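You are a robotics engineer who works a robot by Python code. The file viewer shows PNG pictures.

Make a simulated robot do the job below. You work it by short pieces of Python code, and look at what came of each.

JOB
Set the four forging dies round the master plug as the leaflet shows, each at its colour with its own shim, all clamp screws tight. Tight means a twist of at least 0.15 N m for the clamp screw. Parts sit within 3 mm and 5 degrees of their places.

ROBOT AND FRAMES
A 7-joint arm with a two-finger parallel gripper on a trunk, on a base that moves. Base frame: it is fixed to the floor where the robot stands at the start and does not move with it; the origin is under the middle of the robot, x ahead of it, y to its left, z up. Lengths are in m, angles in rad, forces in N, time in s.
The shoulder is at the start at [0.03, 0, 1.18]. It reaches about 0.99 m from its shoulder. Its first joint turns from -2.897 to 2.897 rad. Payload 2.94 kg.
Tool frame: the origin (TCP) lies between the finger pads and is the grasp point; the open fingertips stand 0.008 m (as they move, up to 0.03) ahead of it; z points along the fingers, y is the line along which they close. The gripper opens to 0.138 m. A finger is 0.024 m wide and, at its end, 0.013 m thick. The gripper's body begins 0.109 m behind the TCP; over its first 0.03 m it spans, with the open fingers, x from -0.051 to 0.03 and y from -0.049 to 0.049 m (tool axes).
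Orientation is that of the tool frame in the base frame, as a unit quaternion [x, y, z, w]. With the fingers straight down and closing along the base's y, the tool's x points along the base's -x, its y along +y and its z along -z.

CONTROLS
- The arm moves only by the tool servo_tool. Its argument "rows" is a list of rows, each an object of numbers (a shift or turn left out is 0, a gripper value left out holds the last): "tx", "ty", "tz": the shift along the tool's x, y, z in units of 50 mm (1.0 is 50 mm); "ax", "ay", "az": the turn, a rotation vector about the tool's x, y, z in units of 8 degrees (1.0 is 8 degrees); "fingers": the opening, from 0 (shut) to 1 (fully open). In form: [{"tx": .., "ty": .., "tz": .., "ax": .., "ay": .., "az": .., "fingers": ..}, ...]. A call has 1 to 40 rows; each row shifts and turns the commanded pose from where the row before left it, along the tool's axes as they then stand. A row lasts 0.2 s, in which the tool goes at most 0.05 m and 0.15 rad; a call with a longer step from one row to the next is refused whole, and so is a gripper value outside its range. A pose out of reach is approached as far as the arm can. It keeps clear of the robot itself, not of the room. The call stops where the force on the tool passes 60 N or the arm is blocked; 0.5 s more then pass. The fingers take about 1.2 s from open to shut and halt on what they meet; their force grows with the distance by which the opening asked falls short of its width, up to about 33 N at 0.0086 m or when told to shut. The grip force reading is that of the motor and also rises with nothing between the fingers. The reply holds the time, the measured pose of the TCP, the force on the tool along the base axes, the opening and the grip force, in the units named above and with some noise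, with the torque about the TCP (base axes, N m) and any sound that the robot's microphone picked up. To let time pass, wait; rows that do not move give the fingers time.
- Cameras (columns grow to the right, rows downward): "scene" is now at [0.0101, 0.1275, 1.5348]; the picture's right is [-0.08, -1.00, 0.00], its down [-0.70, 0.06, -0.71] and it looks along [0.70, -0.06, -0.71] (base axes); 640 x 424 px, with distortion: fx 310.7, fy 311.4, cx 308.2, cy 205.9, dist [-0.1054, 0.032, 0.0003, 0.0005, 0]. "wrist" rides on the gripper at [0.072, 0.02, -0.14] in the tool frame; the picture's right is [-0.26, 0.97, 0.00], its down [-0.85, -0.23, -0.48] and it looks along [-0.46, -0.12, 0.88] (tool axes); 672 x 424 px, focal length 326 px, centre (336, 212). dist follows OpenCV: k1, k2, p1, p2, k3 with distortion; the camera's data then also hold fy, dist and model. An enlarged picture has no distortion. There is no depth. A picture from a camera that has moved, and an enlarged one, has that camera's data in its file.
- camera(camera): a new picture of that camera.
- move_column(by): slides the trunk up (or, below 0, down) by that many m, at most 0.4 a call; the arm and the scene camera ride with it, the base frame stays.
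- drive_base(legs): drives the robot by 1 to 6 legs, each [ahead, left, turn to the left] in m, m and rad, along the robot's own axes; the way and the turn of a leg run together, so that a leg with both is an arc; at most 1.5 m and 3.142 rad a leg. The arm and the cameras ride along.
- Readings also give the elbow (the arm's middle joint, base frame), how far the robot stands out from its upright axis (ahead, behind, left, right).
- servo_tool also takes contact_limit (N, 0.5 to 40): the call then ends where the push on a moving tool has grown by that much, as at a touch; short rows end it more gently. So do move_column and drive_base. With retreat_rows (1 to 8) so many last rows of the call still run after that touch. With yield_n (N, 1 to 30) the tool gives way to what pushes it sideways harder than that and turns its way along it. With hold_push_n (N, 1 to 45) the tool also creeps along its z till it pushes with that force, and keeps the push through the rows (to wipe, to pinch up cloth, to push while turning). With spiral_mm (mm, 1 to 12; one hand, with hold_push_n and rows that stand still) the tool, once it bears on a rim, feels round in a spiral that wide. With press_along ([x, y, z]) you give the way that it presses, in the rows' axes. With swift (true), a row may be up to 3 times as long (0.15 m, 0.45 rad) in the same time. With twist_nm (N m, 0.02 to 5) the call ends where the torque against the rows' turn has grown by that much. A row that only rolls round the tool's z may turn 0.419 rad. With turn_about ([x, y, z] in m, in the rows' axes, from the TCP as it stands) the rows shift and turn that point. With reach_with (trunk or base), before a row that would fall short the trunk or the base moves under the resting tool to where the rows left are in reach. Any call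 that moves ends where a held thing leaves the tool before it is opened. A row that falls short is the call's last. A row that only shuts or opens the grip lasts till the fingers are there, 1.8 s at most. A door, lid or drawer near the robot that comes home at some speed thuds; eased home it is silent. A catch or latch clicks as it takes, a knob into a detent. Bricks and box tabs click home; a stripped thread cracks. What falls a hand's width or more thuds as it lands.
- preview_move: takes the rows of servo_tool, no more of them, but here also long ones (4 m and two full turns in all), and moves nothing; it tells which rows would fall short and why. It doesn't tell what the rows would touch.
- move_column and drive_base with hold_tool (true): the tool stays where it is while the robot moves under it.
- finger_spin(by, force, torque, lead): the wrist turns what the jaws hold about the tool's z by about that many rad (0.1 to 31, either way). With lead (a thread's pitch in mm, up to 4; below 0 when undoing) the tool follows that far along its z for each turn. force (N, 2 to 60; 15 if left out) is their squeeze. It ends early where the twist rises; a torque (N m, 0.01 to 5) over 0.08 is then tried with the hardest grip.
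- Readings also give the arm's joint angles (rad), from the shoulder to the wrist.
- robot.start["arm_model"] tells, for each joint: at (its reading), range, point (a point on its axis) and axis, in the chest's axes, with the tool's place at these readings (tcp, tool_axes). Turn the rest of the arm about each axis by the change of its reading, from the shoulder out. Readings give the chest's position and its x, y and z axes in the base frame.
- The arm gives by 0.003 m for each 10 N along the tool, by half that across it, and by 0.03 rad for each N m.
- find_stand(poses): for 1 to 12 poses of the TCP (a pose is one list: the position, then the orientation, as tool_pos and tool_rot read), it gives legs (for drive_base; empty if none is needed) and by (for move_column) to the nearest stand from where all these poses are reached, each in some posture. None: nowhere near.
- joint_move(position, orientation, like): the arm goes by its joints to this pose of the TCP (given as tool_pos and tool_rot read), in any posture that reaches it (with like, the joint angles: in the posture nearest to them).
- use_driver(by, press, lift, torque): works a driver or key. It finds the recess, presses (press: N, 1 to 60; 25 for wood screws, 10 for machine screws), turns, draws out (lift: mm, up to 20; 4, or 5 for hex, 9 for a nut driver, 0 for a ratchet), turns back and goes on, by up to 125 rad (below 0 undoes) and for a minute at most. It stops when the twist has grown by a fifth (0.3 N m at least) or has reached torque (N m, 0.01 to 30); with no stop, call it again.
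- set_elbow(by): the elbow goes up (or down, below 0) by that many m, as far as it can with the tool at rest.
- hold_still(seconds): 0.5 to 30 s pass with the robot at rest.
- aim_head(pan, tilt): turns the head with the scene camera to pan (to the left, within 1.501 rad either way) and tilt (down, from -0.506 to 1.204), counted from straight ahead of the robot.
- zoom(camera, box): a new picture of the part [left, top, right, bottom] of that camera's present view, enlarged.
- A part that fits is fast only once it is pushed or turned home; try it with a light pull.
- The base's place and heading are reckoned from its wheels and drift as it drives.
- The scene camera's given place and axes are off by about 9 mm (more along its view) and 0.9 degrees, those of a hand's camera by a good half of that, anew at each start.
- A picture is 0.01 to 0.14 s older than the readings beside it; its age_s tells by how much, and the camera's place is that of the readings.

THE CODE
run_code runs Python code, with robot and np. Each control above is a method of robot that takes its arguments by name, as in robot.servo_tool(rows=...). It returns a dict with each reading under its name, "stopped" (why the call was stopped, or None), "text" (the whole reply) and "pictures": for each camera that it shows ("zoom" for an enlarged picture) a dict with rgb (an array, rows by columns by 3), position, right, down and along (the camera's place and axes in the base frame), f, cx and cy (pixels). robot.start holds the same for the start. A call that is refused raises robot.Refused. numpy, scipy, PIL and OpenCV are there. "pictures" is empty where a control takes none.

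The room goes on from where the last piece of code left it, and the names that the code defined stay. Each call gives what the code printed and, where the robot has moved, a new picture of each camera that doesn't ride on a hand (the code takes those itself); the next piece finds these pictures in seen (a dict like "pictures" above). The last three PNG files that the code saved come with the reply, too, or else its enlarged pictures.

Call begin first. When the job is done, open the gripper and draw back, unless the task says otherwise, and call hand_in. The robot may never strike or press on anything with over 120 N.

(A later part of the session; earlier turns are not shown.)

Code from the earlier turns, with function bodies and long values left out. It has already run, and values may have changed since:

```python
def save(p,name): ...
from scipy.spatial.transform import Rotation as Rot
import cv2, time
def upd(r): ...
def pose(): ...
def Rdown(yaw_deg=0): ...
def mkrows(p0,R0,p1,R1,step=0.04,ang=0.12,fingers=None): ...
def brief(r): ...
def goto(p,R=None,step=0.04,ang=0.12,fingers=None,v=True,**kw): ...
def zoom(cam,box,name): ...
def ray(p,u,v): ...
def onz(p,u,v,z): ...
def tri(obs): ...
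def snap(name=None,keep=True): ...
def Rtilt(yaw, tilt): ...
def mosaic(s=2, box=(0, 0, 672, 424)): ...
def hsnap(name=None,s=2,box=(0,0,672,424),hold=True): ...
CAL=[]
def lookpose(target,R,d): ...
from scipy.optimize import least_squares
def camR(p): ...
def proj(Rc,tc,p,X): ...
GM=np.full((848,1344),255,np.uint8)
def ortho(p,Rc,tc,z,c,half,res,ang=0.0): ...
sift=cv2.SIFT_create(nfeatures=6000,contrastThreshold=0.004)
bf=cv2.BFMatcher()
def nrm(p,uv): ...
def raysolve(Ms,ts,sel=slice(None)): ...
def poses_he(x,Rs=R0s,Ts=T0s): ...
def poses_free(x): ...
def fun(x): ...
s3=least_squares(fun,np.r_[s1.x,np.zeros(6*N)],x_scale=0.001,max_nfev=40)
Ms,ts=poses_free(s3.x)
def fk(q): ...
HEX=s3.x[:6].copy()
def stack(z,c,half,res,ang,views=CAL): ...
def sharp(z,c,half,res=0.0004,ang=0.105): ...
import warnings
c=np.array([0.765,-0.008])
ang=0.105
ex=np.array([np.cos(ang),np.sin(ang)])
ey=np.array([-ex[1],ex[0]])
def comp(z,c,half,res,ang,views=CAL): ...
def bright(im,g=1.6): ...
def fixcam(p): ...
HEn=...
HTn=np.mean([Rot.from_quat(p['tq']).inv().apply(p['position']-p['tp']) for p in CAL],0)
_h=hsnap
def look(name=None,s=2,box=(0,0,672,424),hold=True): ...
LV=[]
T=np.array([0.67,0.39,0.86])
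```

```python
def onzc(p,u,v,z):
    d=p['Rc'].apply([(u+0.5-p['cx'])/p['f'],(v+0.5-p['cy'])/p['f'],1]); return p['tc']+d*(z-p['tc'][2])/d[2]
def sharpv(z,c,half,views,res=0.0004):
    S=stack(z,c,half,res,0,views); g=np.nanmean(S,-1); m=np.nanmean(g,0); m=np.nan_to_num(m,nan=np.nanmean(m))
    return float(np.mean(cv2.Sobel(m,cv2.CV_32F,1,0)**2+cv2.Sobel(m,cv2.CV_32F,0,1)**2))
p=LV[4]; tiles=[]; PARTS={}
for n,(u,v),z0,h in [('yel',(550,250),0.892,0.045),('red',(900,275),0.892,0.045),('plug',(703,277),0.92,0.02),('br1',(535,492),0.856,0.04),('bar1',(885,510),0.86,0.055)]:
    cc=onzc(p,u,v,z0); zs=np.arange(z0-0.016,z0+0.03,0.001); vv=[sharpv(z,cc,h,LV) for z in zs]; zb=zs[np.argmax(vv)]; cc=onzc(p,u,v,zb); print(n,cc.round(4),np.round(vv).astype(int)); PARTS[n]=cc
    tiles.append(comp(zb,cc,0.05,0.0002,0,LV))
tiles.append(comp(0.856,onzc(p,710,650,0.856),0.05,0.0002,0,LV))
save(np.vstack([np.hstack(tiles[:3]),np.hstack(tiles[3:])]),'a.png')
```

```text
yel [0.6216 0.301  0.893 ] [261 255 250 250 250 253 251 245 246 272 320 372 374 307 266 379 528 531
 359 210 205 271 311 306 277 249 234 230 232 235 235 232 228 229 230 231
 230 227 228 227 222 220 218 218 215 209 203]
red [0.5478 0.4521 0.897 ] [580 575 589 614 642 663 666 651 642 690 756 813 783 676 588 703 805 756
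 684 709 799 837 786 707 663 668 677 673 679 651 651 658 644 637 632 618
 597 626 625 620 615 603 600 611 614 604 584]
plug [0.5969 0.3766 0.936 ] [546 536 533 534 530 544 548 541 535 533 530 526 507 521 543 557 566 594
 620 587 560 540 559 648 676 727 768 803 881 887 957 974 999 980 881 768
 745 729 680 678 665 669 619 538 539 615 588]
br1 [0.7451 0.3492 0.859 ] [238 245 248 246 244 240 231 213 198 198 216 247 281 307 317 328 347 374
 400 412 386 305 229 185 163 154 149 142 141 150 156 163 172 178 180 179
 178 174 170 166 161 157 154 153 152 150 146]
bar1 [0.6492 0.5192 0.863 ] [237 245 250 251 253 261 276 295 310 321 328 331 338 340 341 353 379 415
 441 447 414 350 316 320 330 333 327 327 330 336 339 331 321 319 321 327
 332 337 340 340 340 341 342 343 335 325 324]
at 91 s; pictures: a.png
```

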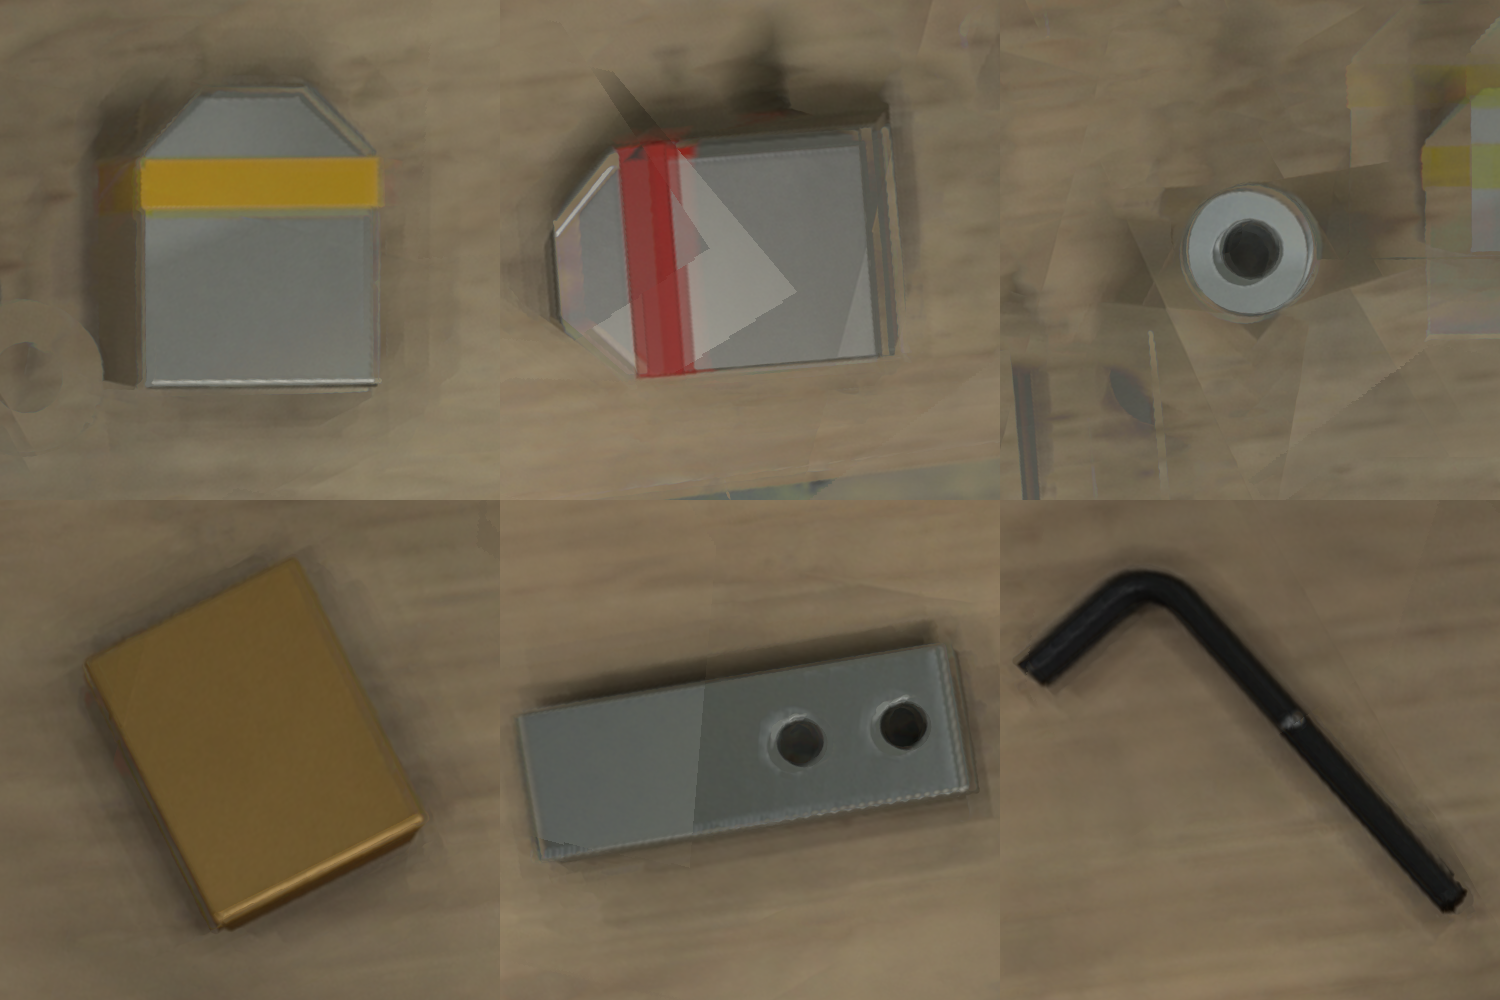

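```python
def feats(p,c=None,half=0.33,res=0.0005):
    if c is None: c=onzc(p,672,424,0.85)
    im,uv,X=ortho(p,p['Rc'],p['tc'],0.8505,c,half,res)
    m=cv2.remap(GM,uv[...,0],uv[...,1],cv2.INTER_NEAREST); m=cv2.erode(m,np.ones((15,15),np.uint8))
    g=cv2.GaussianBlur(cv2.cvtColor(im,cv2.COLOR_RGB2GRAY),(0,0),0.8)
    k,dsc=sift.detectAndCompute(g,m); pts=np.array([q.pt for q in k],np.float32)
    rm=lambda A:np.stack([cv2.remap(A[...,i].astype(np.float32),pts[:,0:1],pts[:,1:2],cv2.INTER_LINEAR)[:,0] for i in (0,1)],1)
    return rm(X),rm(uv),dsc
def match(fa,fb,tol=0.02):
    ms=bf.knnMatch(fa[2],fb[2],k=2)
    return np.array([(m.queryIdx,m.trainIdx) for m,n in ms if m.distance<0.75*n.distance and np.linalg.norm(fa[0][m.queryIdx]-fb[0][m.trainIdx])<tol]).reshape(-1,2)
ALL=CAL+LV
for p in ALL: p['fe']=feats(p)
def build(ALL,maxn=150):
    I=[];J=[];DI=[];DJ=[]; rng=np.random.default_rng(0)
    for i in range(len(ALL)):
        for j in range(i+1,len(ALL)):
            g=match(ALL[i]['fe'],ALL[j]['fe'])
            if len(g)<15: continue
            g=g[rng.permutation(len(g))[:maxn]]
            I+=[i]*len(g);J+=[j]*len(g);DI.append(nrm(ALL[i],ALL[i]['fe'][1][g[:,0]]));DJ.append(nrm(ALL[j],ALL[j]['fe'][1][g[:,1]]))
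    return np.array(I),np.array(J),np.vstack(DI),np.vstack(DJ)
I,J,DI,DJ=build(ALL); N=len(ALL); print(len(I))
R0s=[camR(p) for p in ALL]; T0s=np.array([p['position'] for p in ALL])
def poses_he(x):
    dR=Rot.from_rotvec(x[:3]); return np.array([(R*dR).as_matrix() for R in R0s]),np.array([t+R.apply(x[3:6]) for R,t in zip(R0s,T0s)])
d,X,s=raysolve(*poses_he(HEX)); sel=np.where((abs(d)<0.004)&(s>0.1)&(s<0.8))[0]
s4=least_squares(fun,np.r_[HEX,np.zeros(6*N)],x_scale=0.001,max_nfev=30)
Ms,ts=poses_free(s4.x); d,X,s=raysolve(Ms,ts,sel); print(s4.x[:6].round(5),np.median(abs(d))*1000)
print((s4.x[6:].reshape(N,6)*1000).round(2))
tb=(abs(d)<0.0003)&(abs(X[:,2]-0.85)<0.004)
A=np.c_[X[tb,0]-0.78,X[tb,1]-0.02,np.ones(tb.sum())]; co=np.linalg.lstsq(A,X[tb,2],rcond=None)[0]; print(co,np.std(A@co-X[tb,2]))
```

```text
18146
[-0.00737  0.00287  0.00178  0.00405 -0.00262 -0.00285] 0.15219505324063698
[[-0.43 -0.95 -0.27  0.3   0.24  0.21]
 [-0.41  0.59  0.62 -0.31 -0.26  0.36]
 [ 0.99 -0.01  0.75  0.21 -0.44  0.77]
 [-0.2   0.74 -0.07 -0.54  0.18 -0.03]
 [-0.22 -0.36 -0.14  0.18  0.42  0.45]
 [ 0.69 -0.07  0.42 -0.22 -0.53 -0.15]
 [ 0.39  0.67 -0.58 -0.4   0.3   0.05]
 [-0.27 -0.36 -1.01  1.13 -0.73 -0.13]
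 [ 1.92  0.43 -0.05 -0.78  0.25 -0.48]
 [ 0.79  0.81  0.49  0.32  0.34  0.35]
 [-0.27 -0.24  0.54  0.09  0.08  0.11]
 [ 0.05  0.6   0.4  -0.09  0.21  0.03]
 [ 1.6   1.39 -0.91 -0.51  0.42  0.44]
 [ 0.59  0.11 -0.29  0.21 -0.38 -0.87]
 [-0.74 -0.42  0.28  0.85 -0.87 -0.88]
 [ 1.18 -0.3  -0.58 -0.04  0.45 -0.1 ]
 [-0.53 -1.24  0.87 -0.39  0.34 -0.11]]
[7.66568987e-05 2.58400089e-04 8.50498504e-01] 0.0005701665366563913
at 91 s; pictures: none, as the robot has not moved
```

```python
HEX=s4.x[:6].copy()
for i,p in enumerate(ALL): p['Rc']=Rot.from_matrix(Ms[i]); p['tc']=ts[i]
from scipy.ndimage import map_coordinates
def seg(a,b,n,tag=0,m=0.08):
    a=np.array(a,float);b=np.array(b,float); t=np.linspace(m,1-m,n)[:,None]
    d=(b-a)/np.linalg.norm(b-a); return np.c_[a+(b-a)*t,np.tile(d,(n,1)),np.full(n,tag)]
def circ(c,r,n,tag=0):
    t=np.linspace(0,2*np.pi,n,endpoint=False); return np.c_[c[0]+r*np.cos(t),c[1]+r*np.sin(t),np.full(n,c[2]),-np.sin(t),np.cos(t),np.zeros(n),np.full(n,tag)]
def poly(P,z,n,tag=0): return np.vstack([seg([*P[i],z],[*P[(i+1)%len(P)],z],n,tag) for i in range(len(P))])
def rect(x0,x1,hw): return [(x0,-hw),(x1,-hw),(x1,hw),(x0,hw)]
def xf(E,R,t):
    E=E.copy(); E[:,:3]=R.apply(E[:,:3])+t; E[:,3:6]=R.apply(E[:,3:6]); return E
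def Rz(a): return Rot.from_rotvec([0,0,a])
def prep(p,sig=0.8):
    if 'g' not in p:
        im=p['rgb'].astype(np.float32); p['g']=cv2.GaussianBlur(np.sqrt(im+5)*20,(0,0),sig)
    return p['g']
def measure(p,uv,nv,W):
    g=prep(p); tv=np.c_[-nv[:,1],nv[:,0]]; o=np.arange(-W-1,W+1.01,0.5)
    prof=0
    for k in (-2,0,2):
        q=uv[:,None,:]+nv[:,None,:]*o[None,:,None]+tv[:,None,:]*k
        prof=prof+cv2.remap(g,q[...,0].astype(np.float32),q[...,1].astype(np.float32),cv2.INTER_LINEAR,borderMode=cv2.BORDER_REPLICATE)/3
    G=np.linalg.norm(prof[:,2:]-prof[:,:-2],axis=2); oo=o[1:-1]
    k=np.argmax(G[:,1:-1]*(1-0.35*np.abs(oo[1:-1])/W),1)+1; ii=np.arange(len(uv))
    a,b,c_=G[ii,k-1],G[ii,k],G[ii,k+1]; den=a-2*b+c_
    ok=(b>=a)&(b>=c_)&(den<0)
    return oo[k]+0.25*(a-c_)/np.where(den<0,den,-1),b*ok
def occluded(X,tc,boxes):
    occ=np.zeros(len(X),bool)
    for R,t,lo,hi in boxes:
        o=R.inv().apply(X-t); d=R.inv().apply(tc-t)-o; d=np.where(abs(d)<1e-9,1e-9,d)
        t1=(np.array(lo)-o)/d;t2=(np.array(hi)-o)/d; tn=np.minimum(t1,t2).max(1); tf=np.maximum(t1,t2).min(1)
        occ|=(tf>np.maximum(tn,0)+0.004)&(tn<1)
    return occ
def edgefit(views,model,x0,Ws=(10,5,3,2),boxes=None,prior=None,thr=4,cam=None,vis=None):
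    x=np.array(x0,float); x00=x.copy()
    for W in Ws:
        obs=[]
        for vi,p in enumerate(views):
            E=model(x,p); Rc,tc=(p['Rc'],p['tc']) if cam is None else cam(x,p)
            uv=proj(Rc,tc,p,E[:,:3]); uv2=proj(Rc,tc,p,E[:,:3]+E[:,3:6]*1e-4); tv=uv2-uv; ln=np.linalg.norm(tv,axis=1); tv/=ln[:,None]+1e-12; nv=np.c_[tv[:,1],-tv[:,0]]
            H,Wd=p['rgb'].shape[:2]; ok=(uv[:,0]>4)&(uv[:,0]<Wd-5)&(uv[:,1]>4)&(uv[:,1]<H-5)&(E[:,6]>=0)
            if boxes is not None: ok&=~occluded(E[:,:3],tc,boxes(x))
            mk=p.get('mask')
            if mk is not None: ok&=mk[np.clip(uv[:,1].astype(int),0,H-1),np.clip(uv[:,0].astype(int),0,Wd-1)]>0
            idx=np.where(ok)[0]
            if len(idx)==0: obs.append((idx,np.zeros((0,2)),np.zeros((0,2)),np.zeros(0))); continue
            off,st=measure(p,uv[idx],nv[idx],W); k=st>thr
            obs.append((idx[k],uv[idx[k]]+nv[idx[k]]*off[k,None],nv[idx[k]],np.minimum(st[k]/12,1)**0.5))
        def res(x,raw=False):
            out=[]
            for p,(idx,q,nv,w) in zip(views,obs):
                if len(idx)==0: continue
                Rc,tc=(p['Rc'],p['tc']) if cam is None else cam(x,p)
                r=((proj(Rc,tc,p,model(x,p)[idx,:3])-q)*nv).sum(1)
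                if raw: out.append(r); continue
                sc=max(0.5,W/4); out.append(w*np.sign(r)*np.sqrt(np.log1p((r/sc)**2)))
            if prior is not None and not raw: out.append((x-x00)/np.array(prior))
            return np.concatenate(out)
        x=least_squares(res,x,x_scale=0.001,max_nfev=25,diff_step=None).x
    r=res(x,True)
    return x,dict(n=len(r),med=float(np.median(abs(r)).round(2)),inl=float((abs(r)<1).mean().round(2)))
def draw(p,E,col=(255,0,255),im=None,cam=None,up=1):
    if im is None: im=cv2.resize(bright(p['rgb'],1.3),None,fx=up,fy=up,interpolation=cv2.INTER_CUBIC)
    Rc,tc=cam or (p['Rc'],p['tc'])
    E=E[E[:,6]>=0]
    for u,v in (proj(Rc,tc,p,E[:,:3])+0.5)*up-0.5:
        if abs(u)<1e4 and abs(v)<1e4: cv2.circle(im,(int(round(u*8)),int(round(v*8))),8,col,-1,cv2.LINE_AA,3)
    return im
def fixmodel(g):
    zp,R,r0,r1,hw,zb,b0,b1,bw,hr,hrad=g
    one=np.vstack([poly(rect(r0,r1,hw),zp,14,1),poly(rect(b0,b1,bw),zb,10,2),circ((hr,0,zb),hrad,14,3)])
    return np.vstack([xf(one,Rz(k*np.pi/2),np.zeros(3)) for k in range(4)]+[circ((0,0,zp),R,100,4)])
def fixboxes(R,t,extra=()):
    return [(R*Rz(k*np.pi/2),t,(0.0908,-0.0238,0.86),(0.1358,0.0238,0.9183)) for k in range(4)]+[(R*Rz(k*np.pi/2),t,lo,hi) for k,lo,hi in extra]
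for p in ALL: p['mask']=GM
cc=c+ex*(500-507.9)*0.0003+ey*(500-479.5)*0.0003
g0=[0.8705,0.163,0.100,0.155,0.046,0.9185,0.0906,0.136,0.024,0.1038,0.0043]
x,info=edgefit(CAL,lambda x,p:xf(fixmodel(x[3:]),Rz(x[2]),np.r_[x[:2],0]),[cc[0],cc[1],0.1252]+g0,Ws=(4,2,2),boxes=lambda x:fixboxes(Rz(x[2]),np.r_[x[:2],0]))
print(x.round(5),info); FX=x[:3].copy(); FG=x[3:].copy(); FM=fixmodel(FG)
save(draw(CAL[5],xf(FM,Rz(FX[2]),np.r_[FX[:2],0])),'a.png')
```

```text
[ 0.76184 -0.00223  0.12385  0.87075  0.16362  0.09995  0.15508  0.04604
  0.9179   0.09088  0.13682  0.0238   0.10402  0.00422] {'n': 3503, 'med': 0.14, 'inl': 0.95}
at 91 s; pictures: a.png
```

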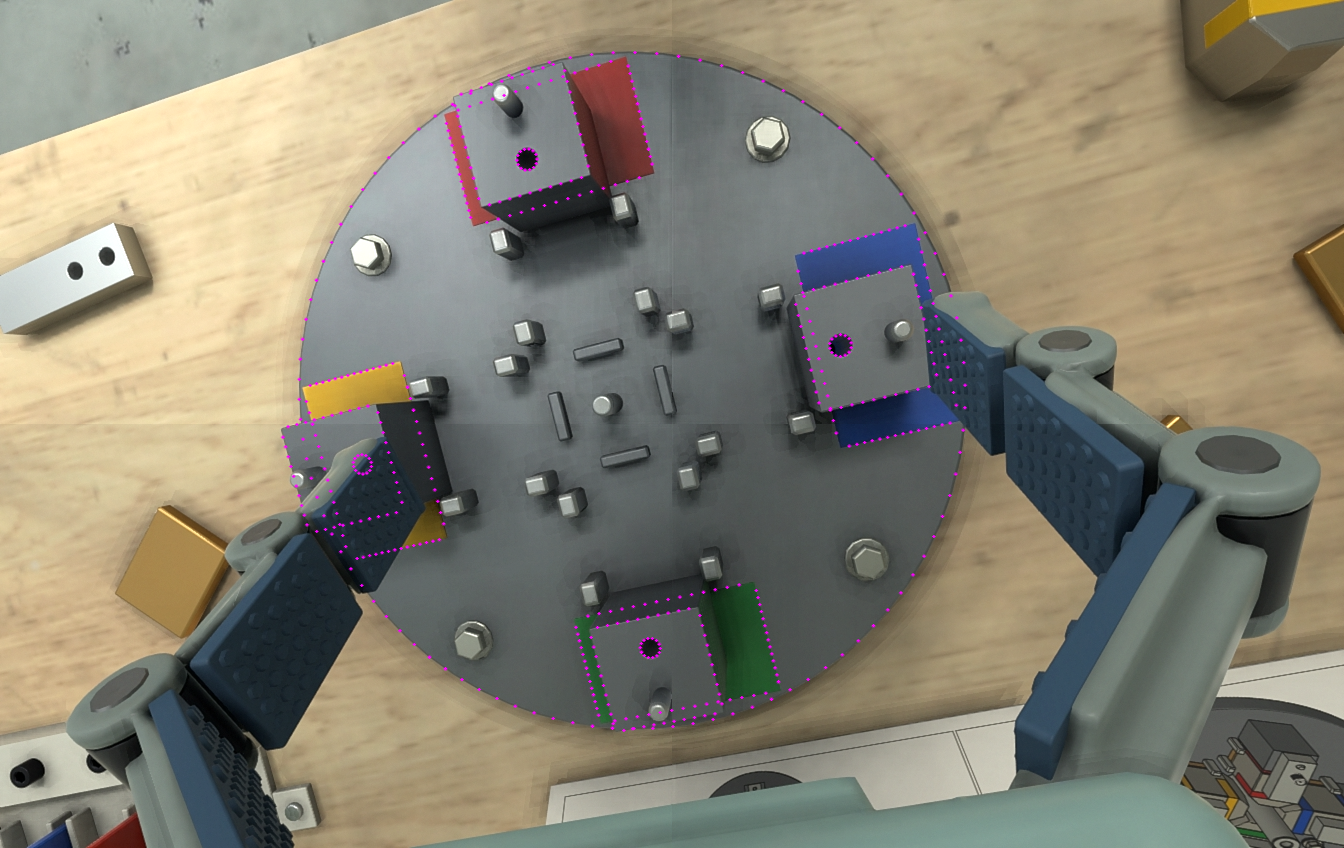

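```python
ZT=0.8505
def prism(P,z0,z1,tc_local,n=10,bottom=True):
    # top edges; bottom and upright edges only where they are outlines. P counter-clockwise
    P=np.array(P,float); k=len(P); out=[poly(P,z1,n,1)]
    if not bottom: return out[0]
    fr=[]
    for i in range(k):
        a,b=P[i],P[(i+1)%k]; nn=np.array([b[1]-a[1],a[0]-b[0]]); nn/=np.linalg.norm(nn); fr.append(nn@(tc_local[:2]-a))
    for i in range(k):
        a,b=P[i],P[(i+1)%k]
        out.append(seg([*a,z0],[*b,z0],n,2 if fr[i]>0.03 else -1))
        out.append(seg([*a,z0],[*a,z1],max(2,n//2),3 if (max(fr[i],fr[i-1])>0.03 and z1-z0>0.015) else -1,m=0.2))
    return np.vstack(out)
def diepoly(L,hw,cl,nw): return [(0,-hw),(L-cl,-hw),(L,-nw),(L,nw),(L-cl,hw),(0,hw)]   # back face at x=0, nose at +x
def place(fn):
    def m(x,p):
        R=Rz(x[2]); t=np.r_[x[:2],0]; return xf(fn(x[3:],R.inv().apply(p['tc']-t)),R,t)
    return m
def mdie(g,tl):
    L,hw,cl,nw,zt,s0,s1=g
    return np.vstack([prism(diepoly(L,hw,cl,nw),ZT,zt,tl),seg((s0,-hw,zt),(s0,hw,zt),10,4),seg((s1,-hw,zt),(s1,hw,zt),10,4)])
def mbr(g,tl): return prism(rect(-g[0],g[0],g[1]),ZT,g[2],tl)
def mbar(g,tl): # origin at the outer (dowel) hole, +x toward the tip
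    return np.vstack([prism(rect(-g[0],g[1],g[2]),ZT,g[3],tl),circ((0,0,g[3]),g[4],16,4),circ((g[5],0,g[3]),g[6],16,4)])
def mplug(g,tl): return np.vstack([circ((0,0,g[0]),g[1],30,1),circ((0,0,g[0]),g[2],24,1)])
def tilept(n,u,v): cc=PARTS[n]; return np.array([cc[0]+(250-v)*0.0002,cc[1]+(250-u)*0.0002])
RES={}
for n,fn,x0 in [('yel',mdie,[*tilept('yel',261,385),0.0,0.060,0.024,0.014,0.010,0.893,0.035,0.045]),
                ('red',mdie,[*tilept('red',372,250),np.pi/2+0.08,0.063,0.024,0.014,0.010,0.893,0.038,0.048]),
                ('br1',mbr,[*tilept('br1',257,242),np.radians(26.5),0.0295,0.0236,0.8585]),
                ('bar1',mbar,[*tilept('bar1',403,225),np.pi/2+0.16,0.011,0.076,0.015,0.8625,0.0045,0.021,0.0045]),
                ('plug',mplug,[*tilept('plug',250,250),0,0.936,0.013,0.006])]:
    x,info=edgefit(LV,place(fn),x0,Ws=(8,5,3,2),prior=[1]*len(x0)); RES[n]=(fn,x); print(n,x.round(4),info)
ims=[]
for p in (LV[0],LV[3]):
    im=None
    for n,(fn,x) in RES.items(): im=draw(p,place(fn)(x,p),im=im)
    ims.append(im)
save(ims[0],'a.png'); save(ims[1],'b.png')
```

```text
yel [0.5942 0.2981 0.0131 0.0599 0.0232 0.0128 0.0115 0.8898 0.0361 0.0459] {'n': 341, 'med': 0.3, 'inl': 0.86}
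red [0.5485 0.4263 1.6525 0.0645 0.0236 0.0131 0.0101 0.8907 0.0403 0.0502] {'n': 277, 'med': 0.23, 'inl': 0.8}
br1 [0.7478 0.3475 0.4586 0.0296 0.0236 0.8575] {'n': 171, 'med': 0.24, 'inl': 0.88}
bar1 [0.6543 0.489  1.7335 0.0108 0.0766 0.015  0.862  0.0046 0.021  0.0046] {'n': 278, 'med': 0.14, 'inl': 1.0}
plug [0.5967 0.377  0.0196 0.9356 0.0127 0.006 ] {'n': 155, 'med': 0.23, 'inl': 0.85}
at 91 s; pictures: a.png, b.png
```

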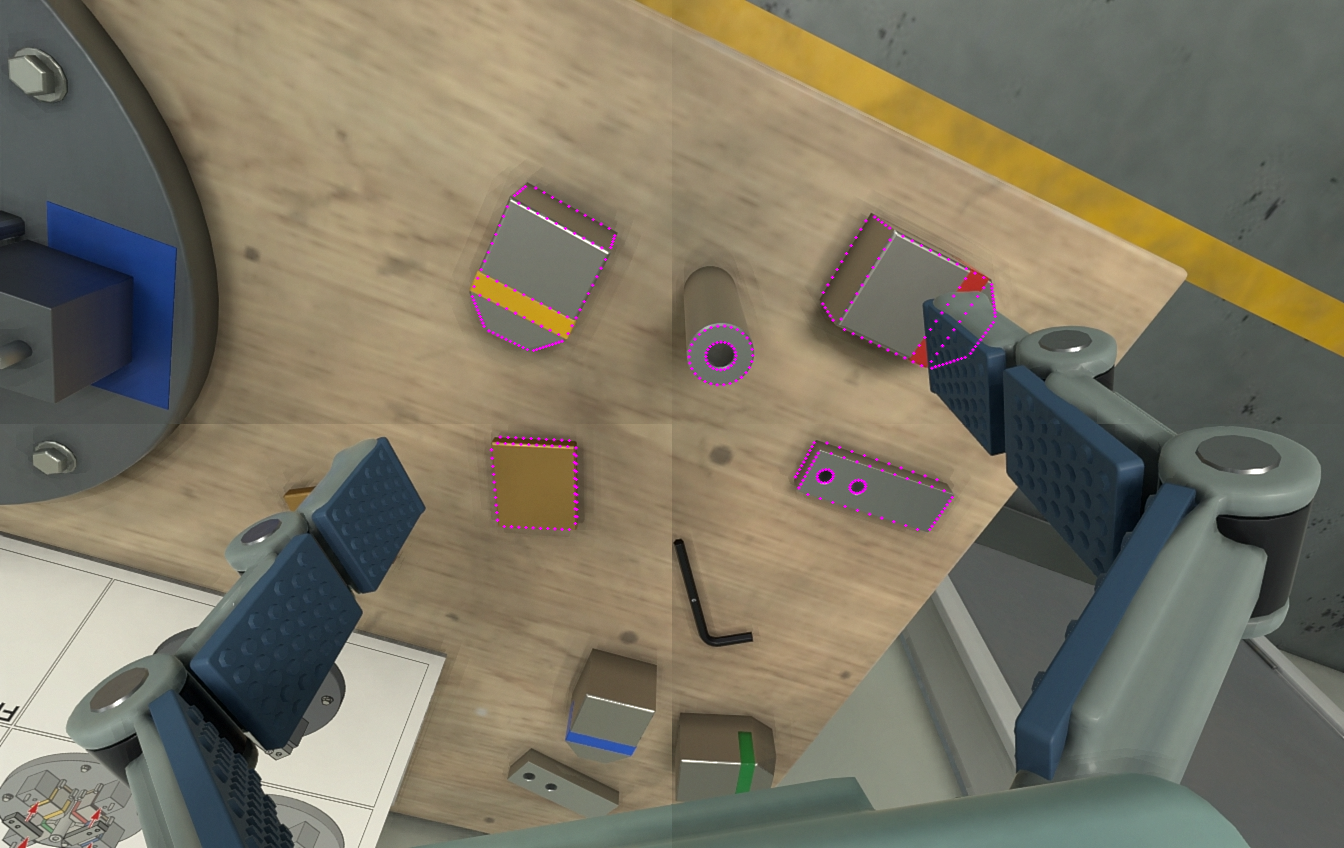

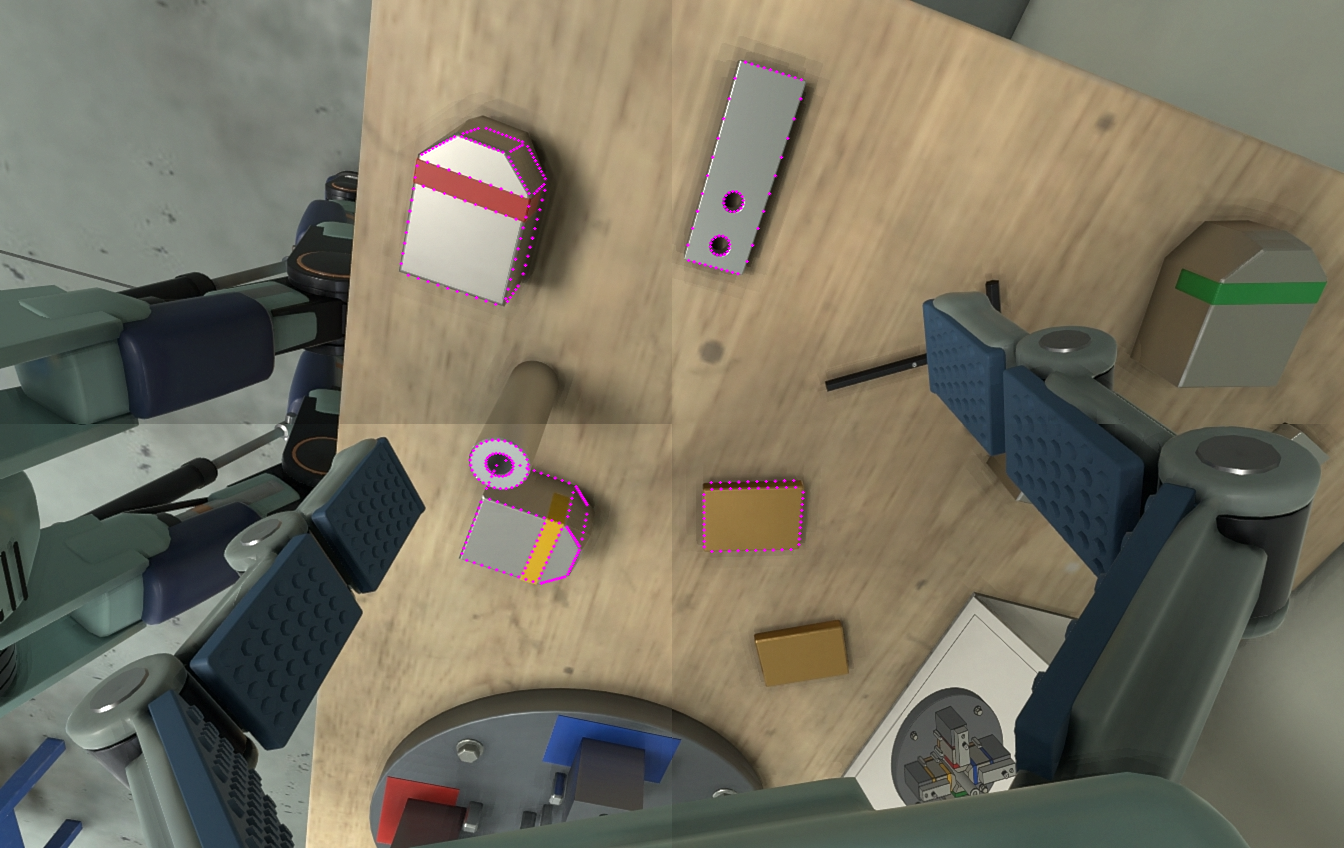

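```python
goto([0.64,0.2,1.05],Rdown(7))
FV={}
def grip(w,n=1,v=True):
    r=upd(robot.servo_tool(rows=[dict(fingers=float(np.clip(w/0.138,0,1)))]*n))
    if v: brief(r)
    return r
for w in (0.10,0.07,0.048,0.026,0.012,0.0):
    grip(w); FV[w]=look(s=2,box=(168,106,504,318)); print(FV[w]['opening'],FV[w]['position'])
save(np.vstack([np.hstack([FV[w]['rgb'] for w in ws]) for ws in ((0.10,0.07),(0.048,0.026),(0.012,0.0))]),'a.png')
```

```text
t 92.8 pos [0.6394, 0.1971, 1.0512] rot [-0.061, 0.998, 0.001, 0.0] F [-0.5, -0.2, -0.1] M [-0.08, -0.01, 0.02] open 0.138 grip 0.0 stopped None
t 93.5 pos [0.6394, 0.1973, 1.0511] rot [-0.061, 0.998, 0.0, 0.0] F [-0.1, 0.2, 0.0] M [-0.03, 0.03, 0.0] open 0.1001 grip 0.1 stopped None
0.1001 [0.5646 0.2078 1.1897]
t 94.8 pos [0.6394, 0.1973, 1.0511] rot [-0.061, 0.998, 0.0, 0.0] F [-0.3, 0.0, -0.1] M [0.01, -0.03, 0.02] open 0.0696 grip 0.1 stopped None
0.0696 [0.5646 0.2078 1.1897]
t 96.0 pos [0.6394, 0.1973, 1.0511] rot [-0.061, 0.998, 0.0, 0.0] F [-0.4, 0.3, -0.1] M [-0.04, 0.02, -0.04] open 0.0478 grip 0.2 stopped None
0.0478 [0.5646 0.2078 1.1897]
t 97.1 pos [0.6395, 0.1973, 1.0511] rot [-0.061, 0.998, 0.0, 0.0] F [0.6, 0.1, 0.2] M [0.02, 0.01, -0.03] open 0.026 grip 0.1 stopped None
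0.026 [0.5646 0.2078 1.1897]
t 98.2 pos [0.6395, 0.1973, 1.0511] rot [-0.061, 0.998, 0.0, 0.0] F [0.0, 0.6, 0.2] M [0.0, -0.01, -0.01] open 0.012 grip 0.0 stopped None
0.012 [0.5646 0.2078 1.1897]
t 99.2 pos [0.6394, 0.1973, 1.0511] rot [-0.061, 0.998, 0.0, 0.0] F [1.0, 0.0, 0.0] M [-0.03, 0.02, 0.01] open 0.0 grip 26.5 stopped None
0.0 [0.5646 0.2078 1.1897]
at 100 s; pictures: scene, a.png
```

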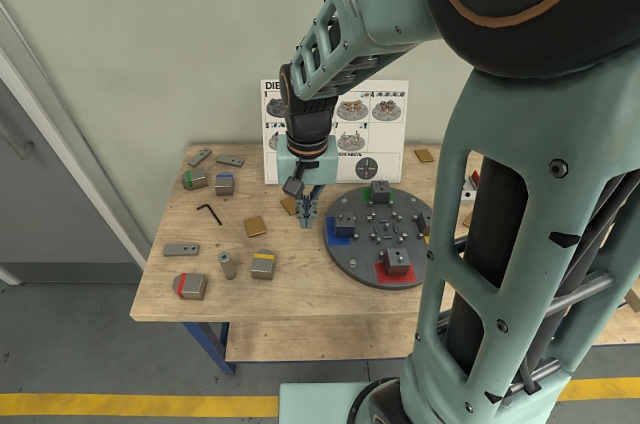

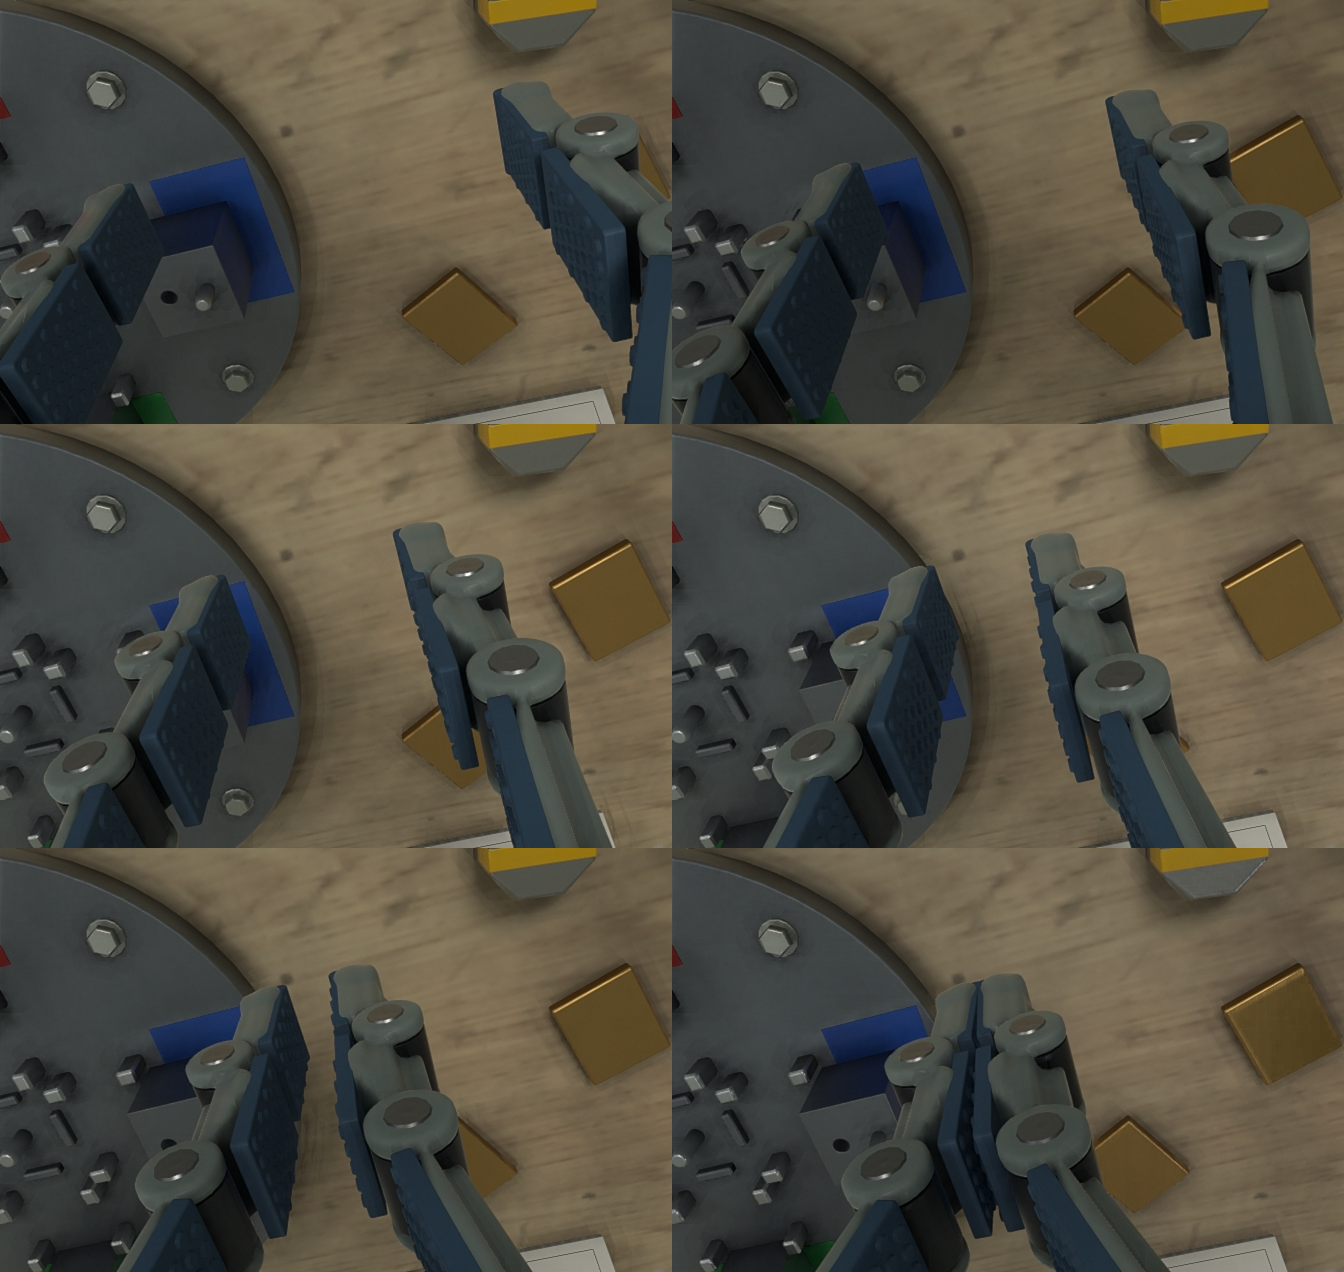

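```python
def setHE():
    global RTC,TTC
    RTC=HEn*Rot.from_rotvec(HEX[:3]); TTC=HTn+HEn.apply(HEX[3:6])
setHE(); print(TTC)
def toolray(p,u,v,axis,val):
    d=RTC.apply([(u+0.5-p['cx'])/p['f'],(v+0.5-p['cy'])/p['f'],1]); return TTC+d*(val-TTC[axis])/d[axis]
for w,pts in {0.10:[(131,184),(162,243),(495,90),(503,160)],0.07:[(188,164),(215,228),(435,98)],0.048:[(227,151),(250,224),(394,106)],0.026:[(262,143),(288,216),(355,117)],0.012:[(286,138),(309,210),(330,124)],0.0:[(309,133)]}.items():
    print(w,[(toolray(FV[w],u,v,0,0.011 if i%2==0 else -0.011)*1000).round(1).tolist() for i,(u,v) in enumerate(pts)])
grip(0.138)
def tcp_of(p):
    R=p['Rc']*RTC.inv(); return p['tc']-R.apply(TTC),R
def Fxf(): return Rz(FX[2]),np.r_[FX[:2],0]
EXTRA=[]
def loc(p,Ws=(10,5,3,2),prior=(0.003,)*3+(0.003,)*3,v=True):
    # refine the camera pose against the fixture; turn is about the fixture's middle
    R,t=Fxf(); E=xf(FM,R,t); bx=fixboxes(R,t,EXTRA); Rc0,tc0=p['Rc'],p['tc']
    cam=lambda x,p:(Rot.from_rotvec(x[:3])*Rc0,tc0+x[3:6])
    x,info=edgefit([p],lambda x,p:E,np.zeros(6),Ws=Ws,boxes=lambda x:bx,prior=prior,cam=cam)
    p['Rc'],p['tc']=cam(x,p)
    if v: print('loc',(x*1000).round(2),info)
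    return x,info
goto([0.69,0.0,1.0],Rdown(7))
def step(d,**kw):
    p0,R0=pose(); return upd(robot.servo_tool(rows=mkrows(p0,R0,p0+np.array(d),R0),**kw))
for dd in [(0,0,0),(0,0,0),(0.01,0,0),(-0.01,0,0),(0,0.001,0),(0,0.001,0),(0,-0.002,0),(0,0,0.03),(0,0,-0.03)]:
    step(dd); p=look(); p['mask']=GM; a0=tcp_of(p)[0]; loc(p,v=False); a,R=tcp_of(p); print(dd,'vis',(a*1000).round(2),'cam',(a0*1000).round(1),'tool',p['tp']*1000,(R*Rdown(7).inv()).as_rotvec().round(4))
```

```text
[ 0.07491976  0.02500756 -0.14169705]
0.1 [[11.0, -51.3, 22.7], [-11.0, -51.9, 25.8], [11.0, 51.5, 23.5], [-11.0, 51.1, 26.2]]
0.07 [[11.0, -35.1, 26.8], [-11.0, -35.2, 27.2], [11.0, 36.2, 28.8]]
0.048 [[11.0, -23.8, 29.1], [-11.0, -23.8, 24.4], [11.0, 25.0, 30.7]]
0.026 [[11.0, -13.2, 28.3], [-11.0, -12.1, 23.7], [11.0, 13.8, 30.0]]
0.012 [[11.0, -6.1, 27.5], [-11.0, -5.8, 24.3], [11.0, 6.6, 29.5]]
0.0 [[11.0, 0.6, 26.8]]
t 101.5 pos [0.6395, 0.1973, 1.0511] rot [-0.061, 0.998, 0.0, 0.0] F [0.0, 0.4, -0.2] M [0.03, 0.01, 0.02] open 0.1379 grip 0.0 stopped None
t 103.2 pos [0.6895, 0.0021, 1.0006] rot [-0.061, 0.998, 0.002, -0.001] F [0.3, 1.1, 0.3] M [-0.02, 0.01, 0.03] open 0.1379 grip 0.1 stopped None
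(0, 0, 0) vis [689.36   2.41 999.25] cam [689.1   1.6 999.1] tool [ 689.6    1.9 1000.5] [ 0.0021 -0.0028  0.0002]
(0, 0, 0) vis [689.36   2.4  999.3 ] cam [689.2   1.6 999.1] tool [ 689.6    1.9 1000.5] [ 0.0021 -0.0024  0.0001]
(0.01, 0, 0) vis [699.22   1.88 998.42] cam [700.3   1.7 998.4] tool [699.1   1.4 999.4] [ 0.0021 -0.0024  0.0001]
(-0.01, 0, 0) vis [689.36   2.52 999.34] cam [690.1   1.9 999.4] tool [ 688.7    2.3 1000.1] [ 0.002  -0.0025  0.0001]
(0, 0.001, 0) vis [689.25   3.5  999.43] cam [690.4   2.9 999.7] tool [689.    3.1 999.3] [ 0.0022 -0.0022  0.0002]
(0, 0.001, 0) vis [689.26   3.49 999.41] cam [690.4   2.9 999.7] tool [689.    3.1 999.3] [ 0.002  -0.002   0.0002]
(0, -0.002, 0) vis [689.4    2.03 999.35] cam [689.1   2.8 999.4] tool [689.5   1.2 999.1] [ 0.0021 -0.0025  0.    ]
(0, 0, 0.03) vis [6.88920e+02 9.80000e-01 1.02918e+03] cam [6.8980e+02 1.0000e+00 1.0289e+03] tool [ 689.6    1.4 1029. ] [ 0.0019 -0.002   0.0001]
(0, 0, -0.03) vis [689.53   1.08 998.27] cam [6.906e+02 6.000e-01 9.994e+02] tool [6.883e+02 4.000e-01 9.981e+02] [ 0.0021 -0.0021  0.0001]
at 113 s; pictures: scene, 267_zoom.png, 268_zoom.png, 269_zoom.png
```

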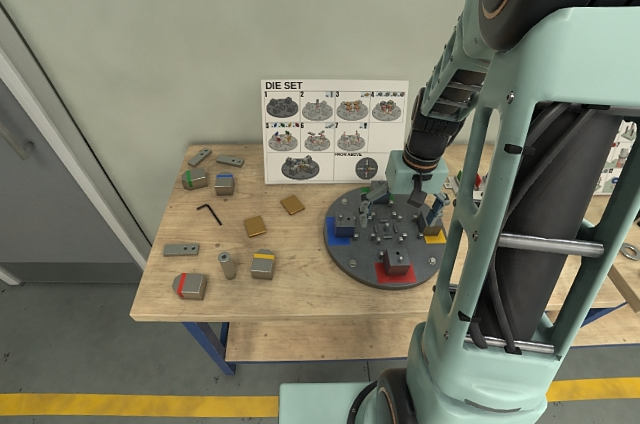

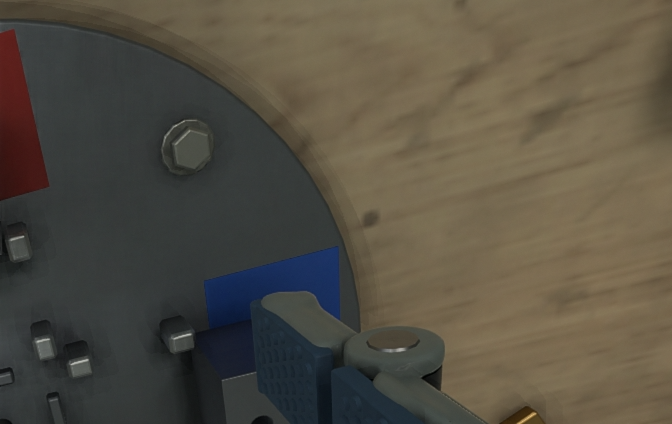

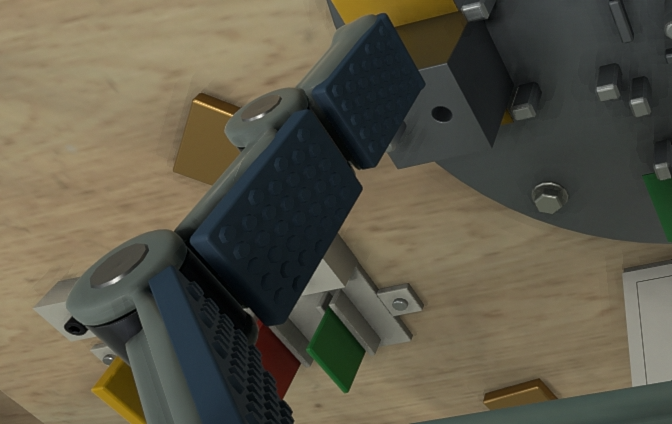

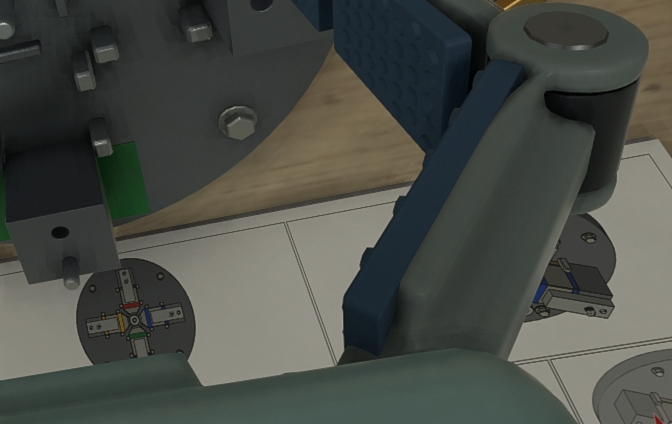

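```python
def tip(w): return -0.03+np.sqrt(0.06**2-(w/2-0.022)**2)
def fmask(p,w=None,extra=None):
    if w is None: w=p['opening']
    H,W=p['rgb'].shape[:2]; m=np.full((H,W),255,np.uint8); t=tip(w); h=w/2
    def hull(P):
        uv=proj(RTC,TTC,p,np.array(P)); cv2.fillConvexPoly(m,cv2.convexHull(np.clip(uv,-2e4,2e4).astype(np.int32)),0)
    for s in (-1,1):
        hull([(x,s*y,z) for x in (-0.0128,0.0128) for y in (h-0.0008,h+0.0145) for z in (t-0.032,t+0.001)])
        hull([(x,s*y,z) for x in (-0.016,0.016) for y in (h+0.002,h+0.023) for z in (t-0.08,t-0.022)]+[(x,s*(h-0.001),z) for x in (-0.015,0.015) for z in (t-0.07,t-0.032)])
        hull([(x,s*y,z) for x in (-0.018,0.018) for y,z in ((h+0.001,t-0.07),(h+0.028,t-0.065),(h+0.028,t-0.088),(0.018,-0.105),(0.055,-0.105))])
    P=np.array([(400,848),(860,765),(900,795),(1200,770),(1270,848)],float); P=(P-[672,424])/652.9*p['f']+[p['cx'],p['cy']]
    cv2.fillPoly(m,[P.astype(np.int32)],0)
    if extra is not None: hull(extra)
    p['mask']=m; return m
_look=look
def look(name=None,s=2,box=(0,0,672,424),hold=True):
    p=_look(name,s,box,hold); fmask(p); return p
def showmask(p,im=None):
    if im is None: im=bright(p['rgb'],1.3)
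    cs,_=cv2.findContours(255-p['mask'],cv2.RETR_LIST,cv2.CHAIN_APPROX_SIMPLE); return cv2.drawContours(im,cs,-1,(0,255,255),1)
def down(dist,limit=4,stepl=0.004,v=True,**kw):
    p0,R0=pose(); r=upd(robot.servo_tool(rows=mkrows(p0,R0,p0-[0,0,dist],R0,step=stepl),contact_limit=limit,**kw))
    if v: brief(r)
    return r
goto([0.60,0.19,1.0],Rdown(7),fingers=0.05/0.138); goto([0.60,0.19,0.895],Rdown(7))
r=down(0.02,limit=3,stepl=0.002); print(r['text'])
p=look(); print('tcp by camera',tcp_of(p)[0],'tip ahead',tcp_of(p)[0][2]-ZT, tip(0.05)); save(showmask(p),'a.png')
goto([0.60,0.19,1.0],Rdown(7))
goto([0.5967,0.377,0.99],Rdown(7))
p=look(); x,info=edgefit([p],place(lambda g,tl:mplug([0.9356,0.0127,0.006],tl)),[0.5967,0.377,0],prior=[0.01,0.01,1e-4]); print(x,info,tcp_of(p)[0])
save(showmask(p,draw(p,xf(mplug([0.9356,0.0127,0.006],0),Rz(0),np.r_[x[:2],0]))),'b.png')
```

```text
t 114.2 pos [0.5989, 0.1896, 1.0] rot [-0.06, 0.998, -0.002, -0.001] F [-0.2, 0.2, 0.5] M [0.02, 0.04, 0.01] open 0.0494 grip 0.0 stopped None
t 115.3 pos [0.6023, 0.1916, 0.8948] rot [-0.06, 0.998, -0.001, -0.001] F [-0.4, 0.4, -0.1] M [0.03, 0.01, -0.01] open 0.0494 grip 0.0 stopped None
t 118.0 pos [0.6016, 0.192, 0.8798] rot [-0.06, 0.998, -0.001, 0.0] F [0.3, -0.6, 0.5] M [0.01, -0.04, 0.03] open 0.0494 grip 0.0 stopped stopped in row 11: the force on the tool changed by as much as was asked; the commanded pose now lies on the row's line, as far along as the tool got
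time_s: 118.0
tool_pos: [0.6016, 0.192, 0.8798]
tool_rot: [-0.06, 0.998, -0.001, 0.0]
contact_force: [0.3, -0.6, 0.5]
moment: [0.01, -0.04, 0.03]
opening: 0.0494
grip_force: 0.0
joint angles: [-0.419, 0.524, -0.068, 2.306, 0.113, 0.314, 0.243]
elbow: [0.4693, 0.135, 1.4734]
joints allow a turn about the tool's z of: [3.665, -4.363]
trunk travel left (down, up): [-0.4, 0.054]
robot x, y, heading: [0.2588, 0.0279, 0.109]
stands out: [0.409, 0.283, 0.283, 0.283]
chest position: [0.2586, 0.0293, 1.179]
chest axes: [[0.9939, 0.1101, 0.0], [-0.1101, 0.9939, 0.0], [0.0, 0.0, 1.0]]
head pan, tilt: [0.0, 0.85]
stopped in row 11: the force on the tool changed by as much as was asked; the commanded pose now lies on the row's line, as far along as the tool got
tcp by camera [0.6012945  0.1914948  0.87911726] tip ahead 0.028617260756737095 0.02992495306631454
t 120.4 pos [0.5996, 0.1891, 0.9974] rot [-0.064, 0.998, 0.002, 0.002] F [-0.6, 0.2, -0.1] M [-0.01, 0.02, -0.04] open 0.0494 grip 0.1 stopped None
t 121.9 pos [0.5967, 0.3804, 0.9918] rot [-0.059, 0.998, 0.0, -0.001] F [-0.4, -0.1, -0.1] M [0.03, 0.04, 0.03] open 0.0494 grip 0.0 stopped None
[ 5.96595433e-01  3.78100852e-01 -6.44856590e-11] {'n': 35, 'med': 0.12, 'inl': 0.97} [0.59692384 0.38096213 0.99165126]
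at 122 s; pictures: scene, a.png, b.png
```

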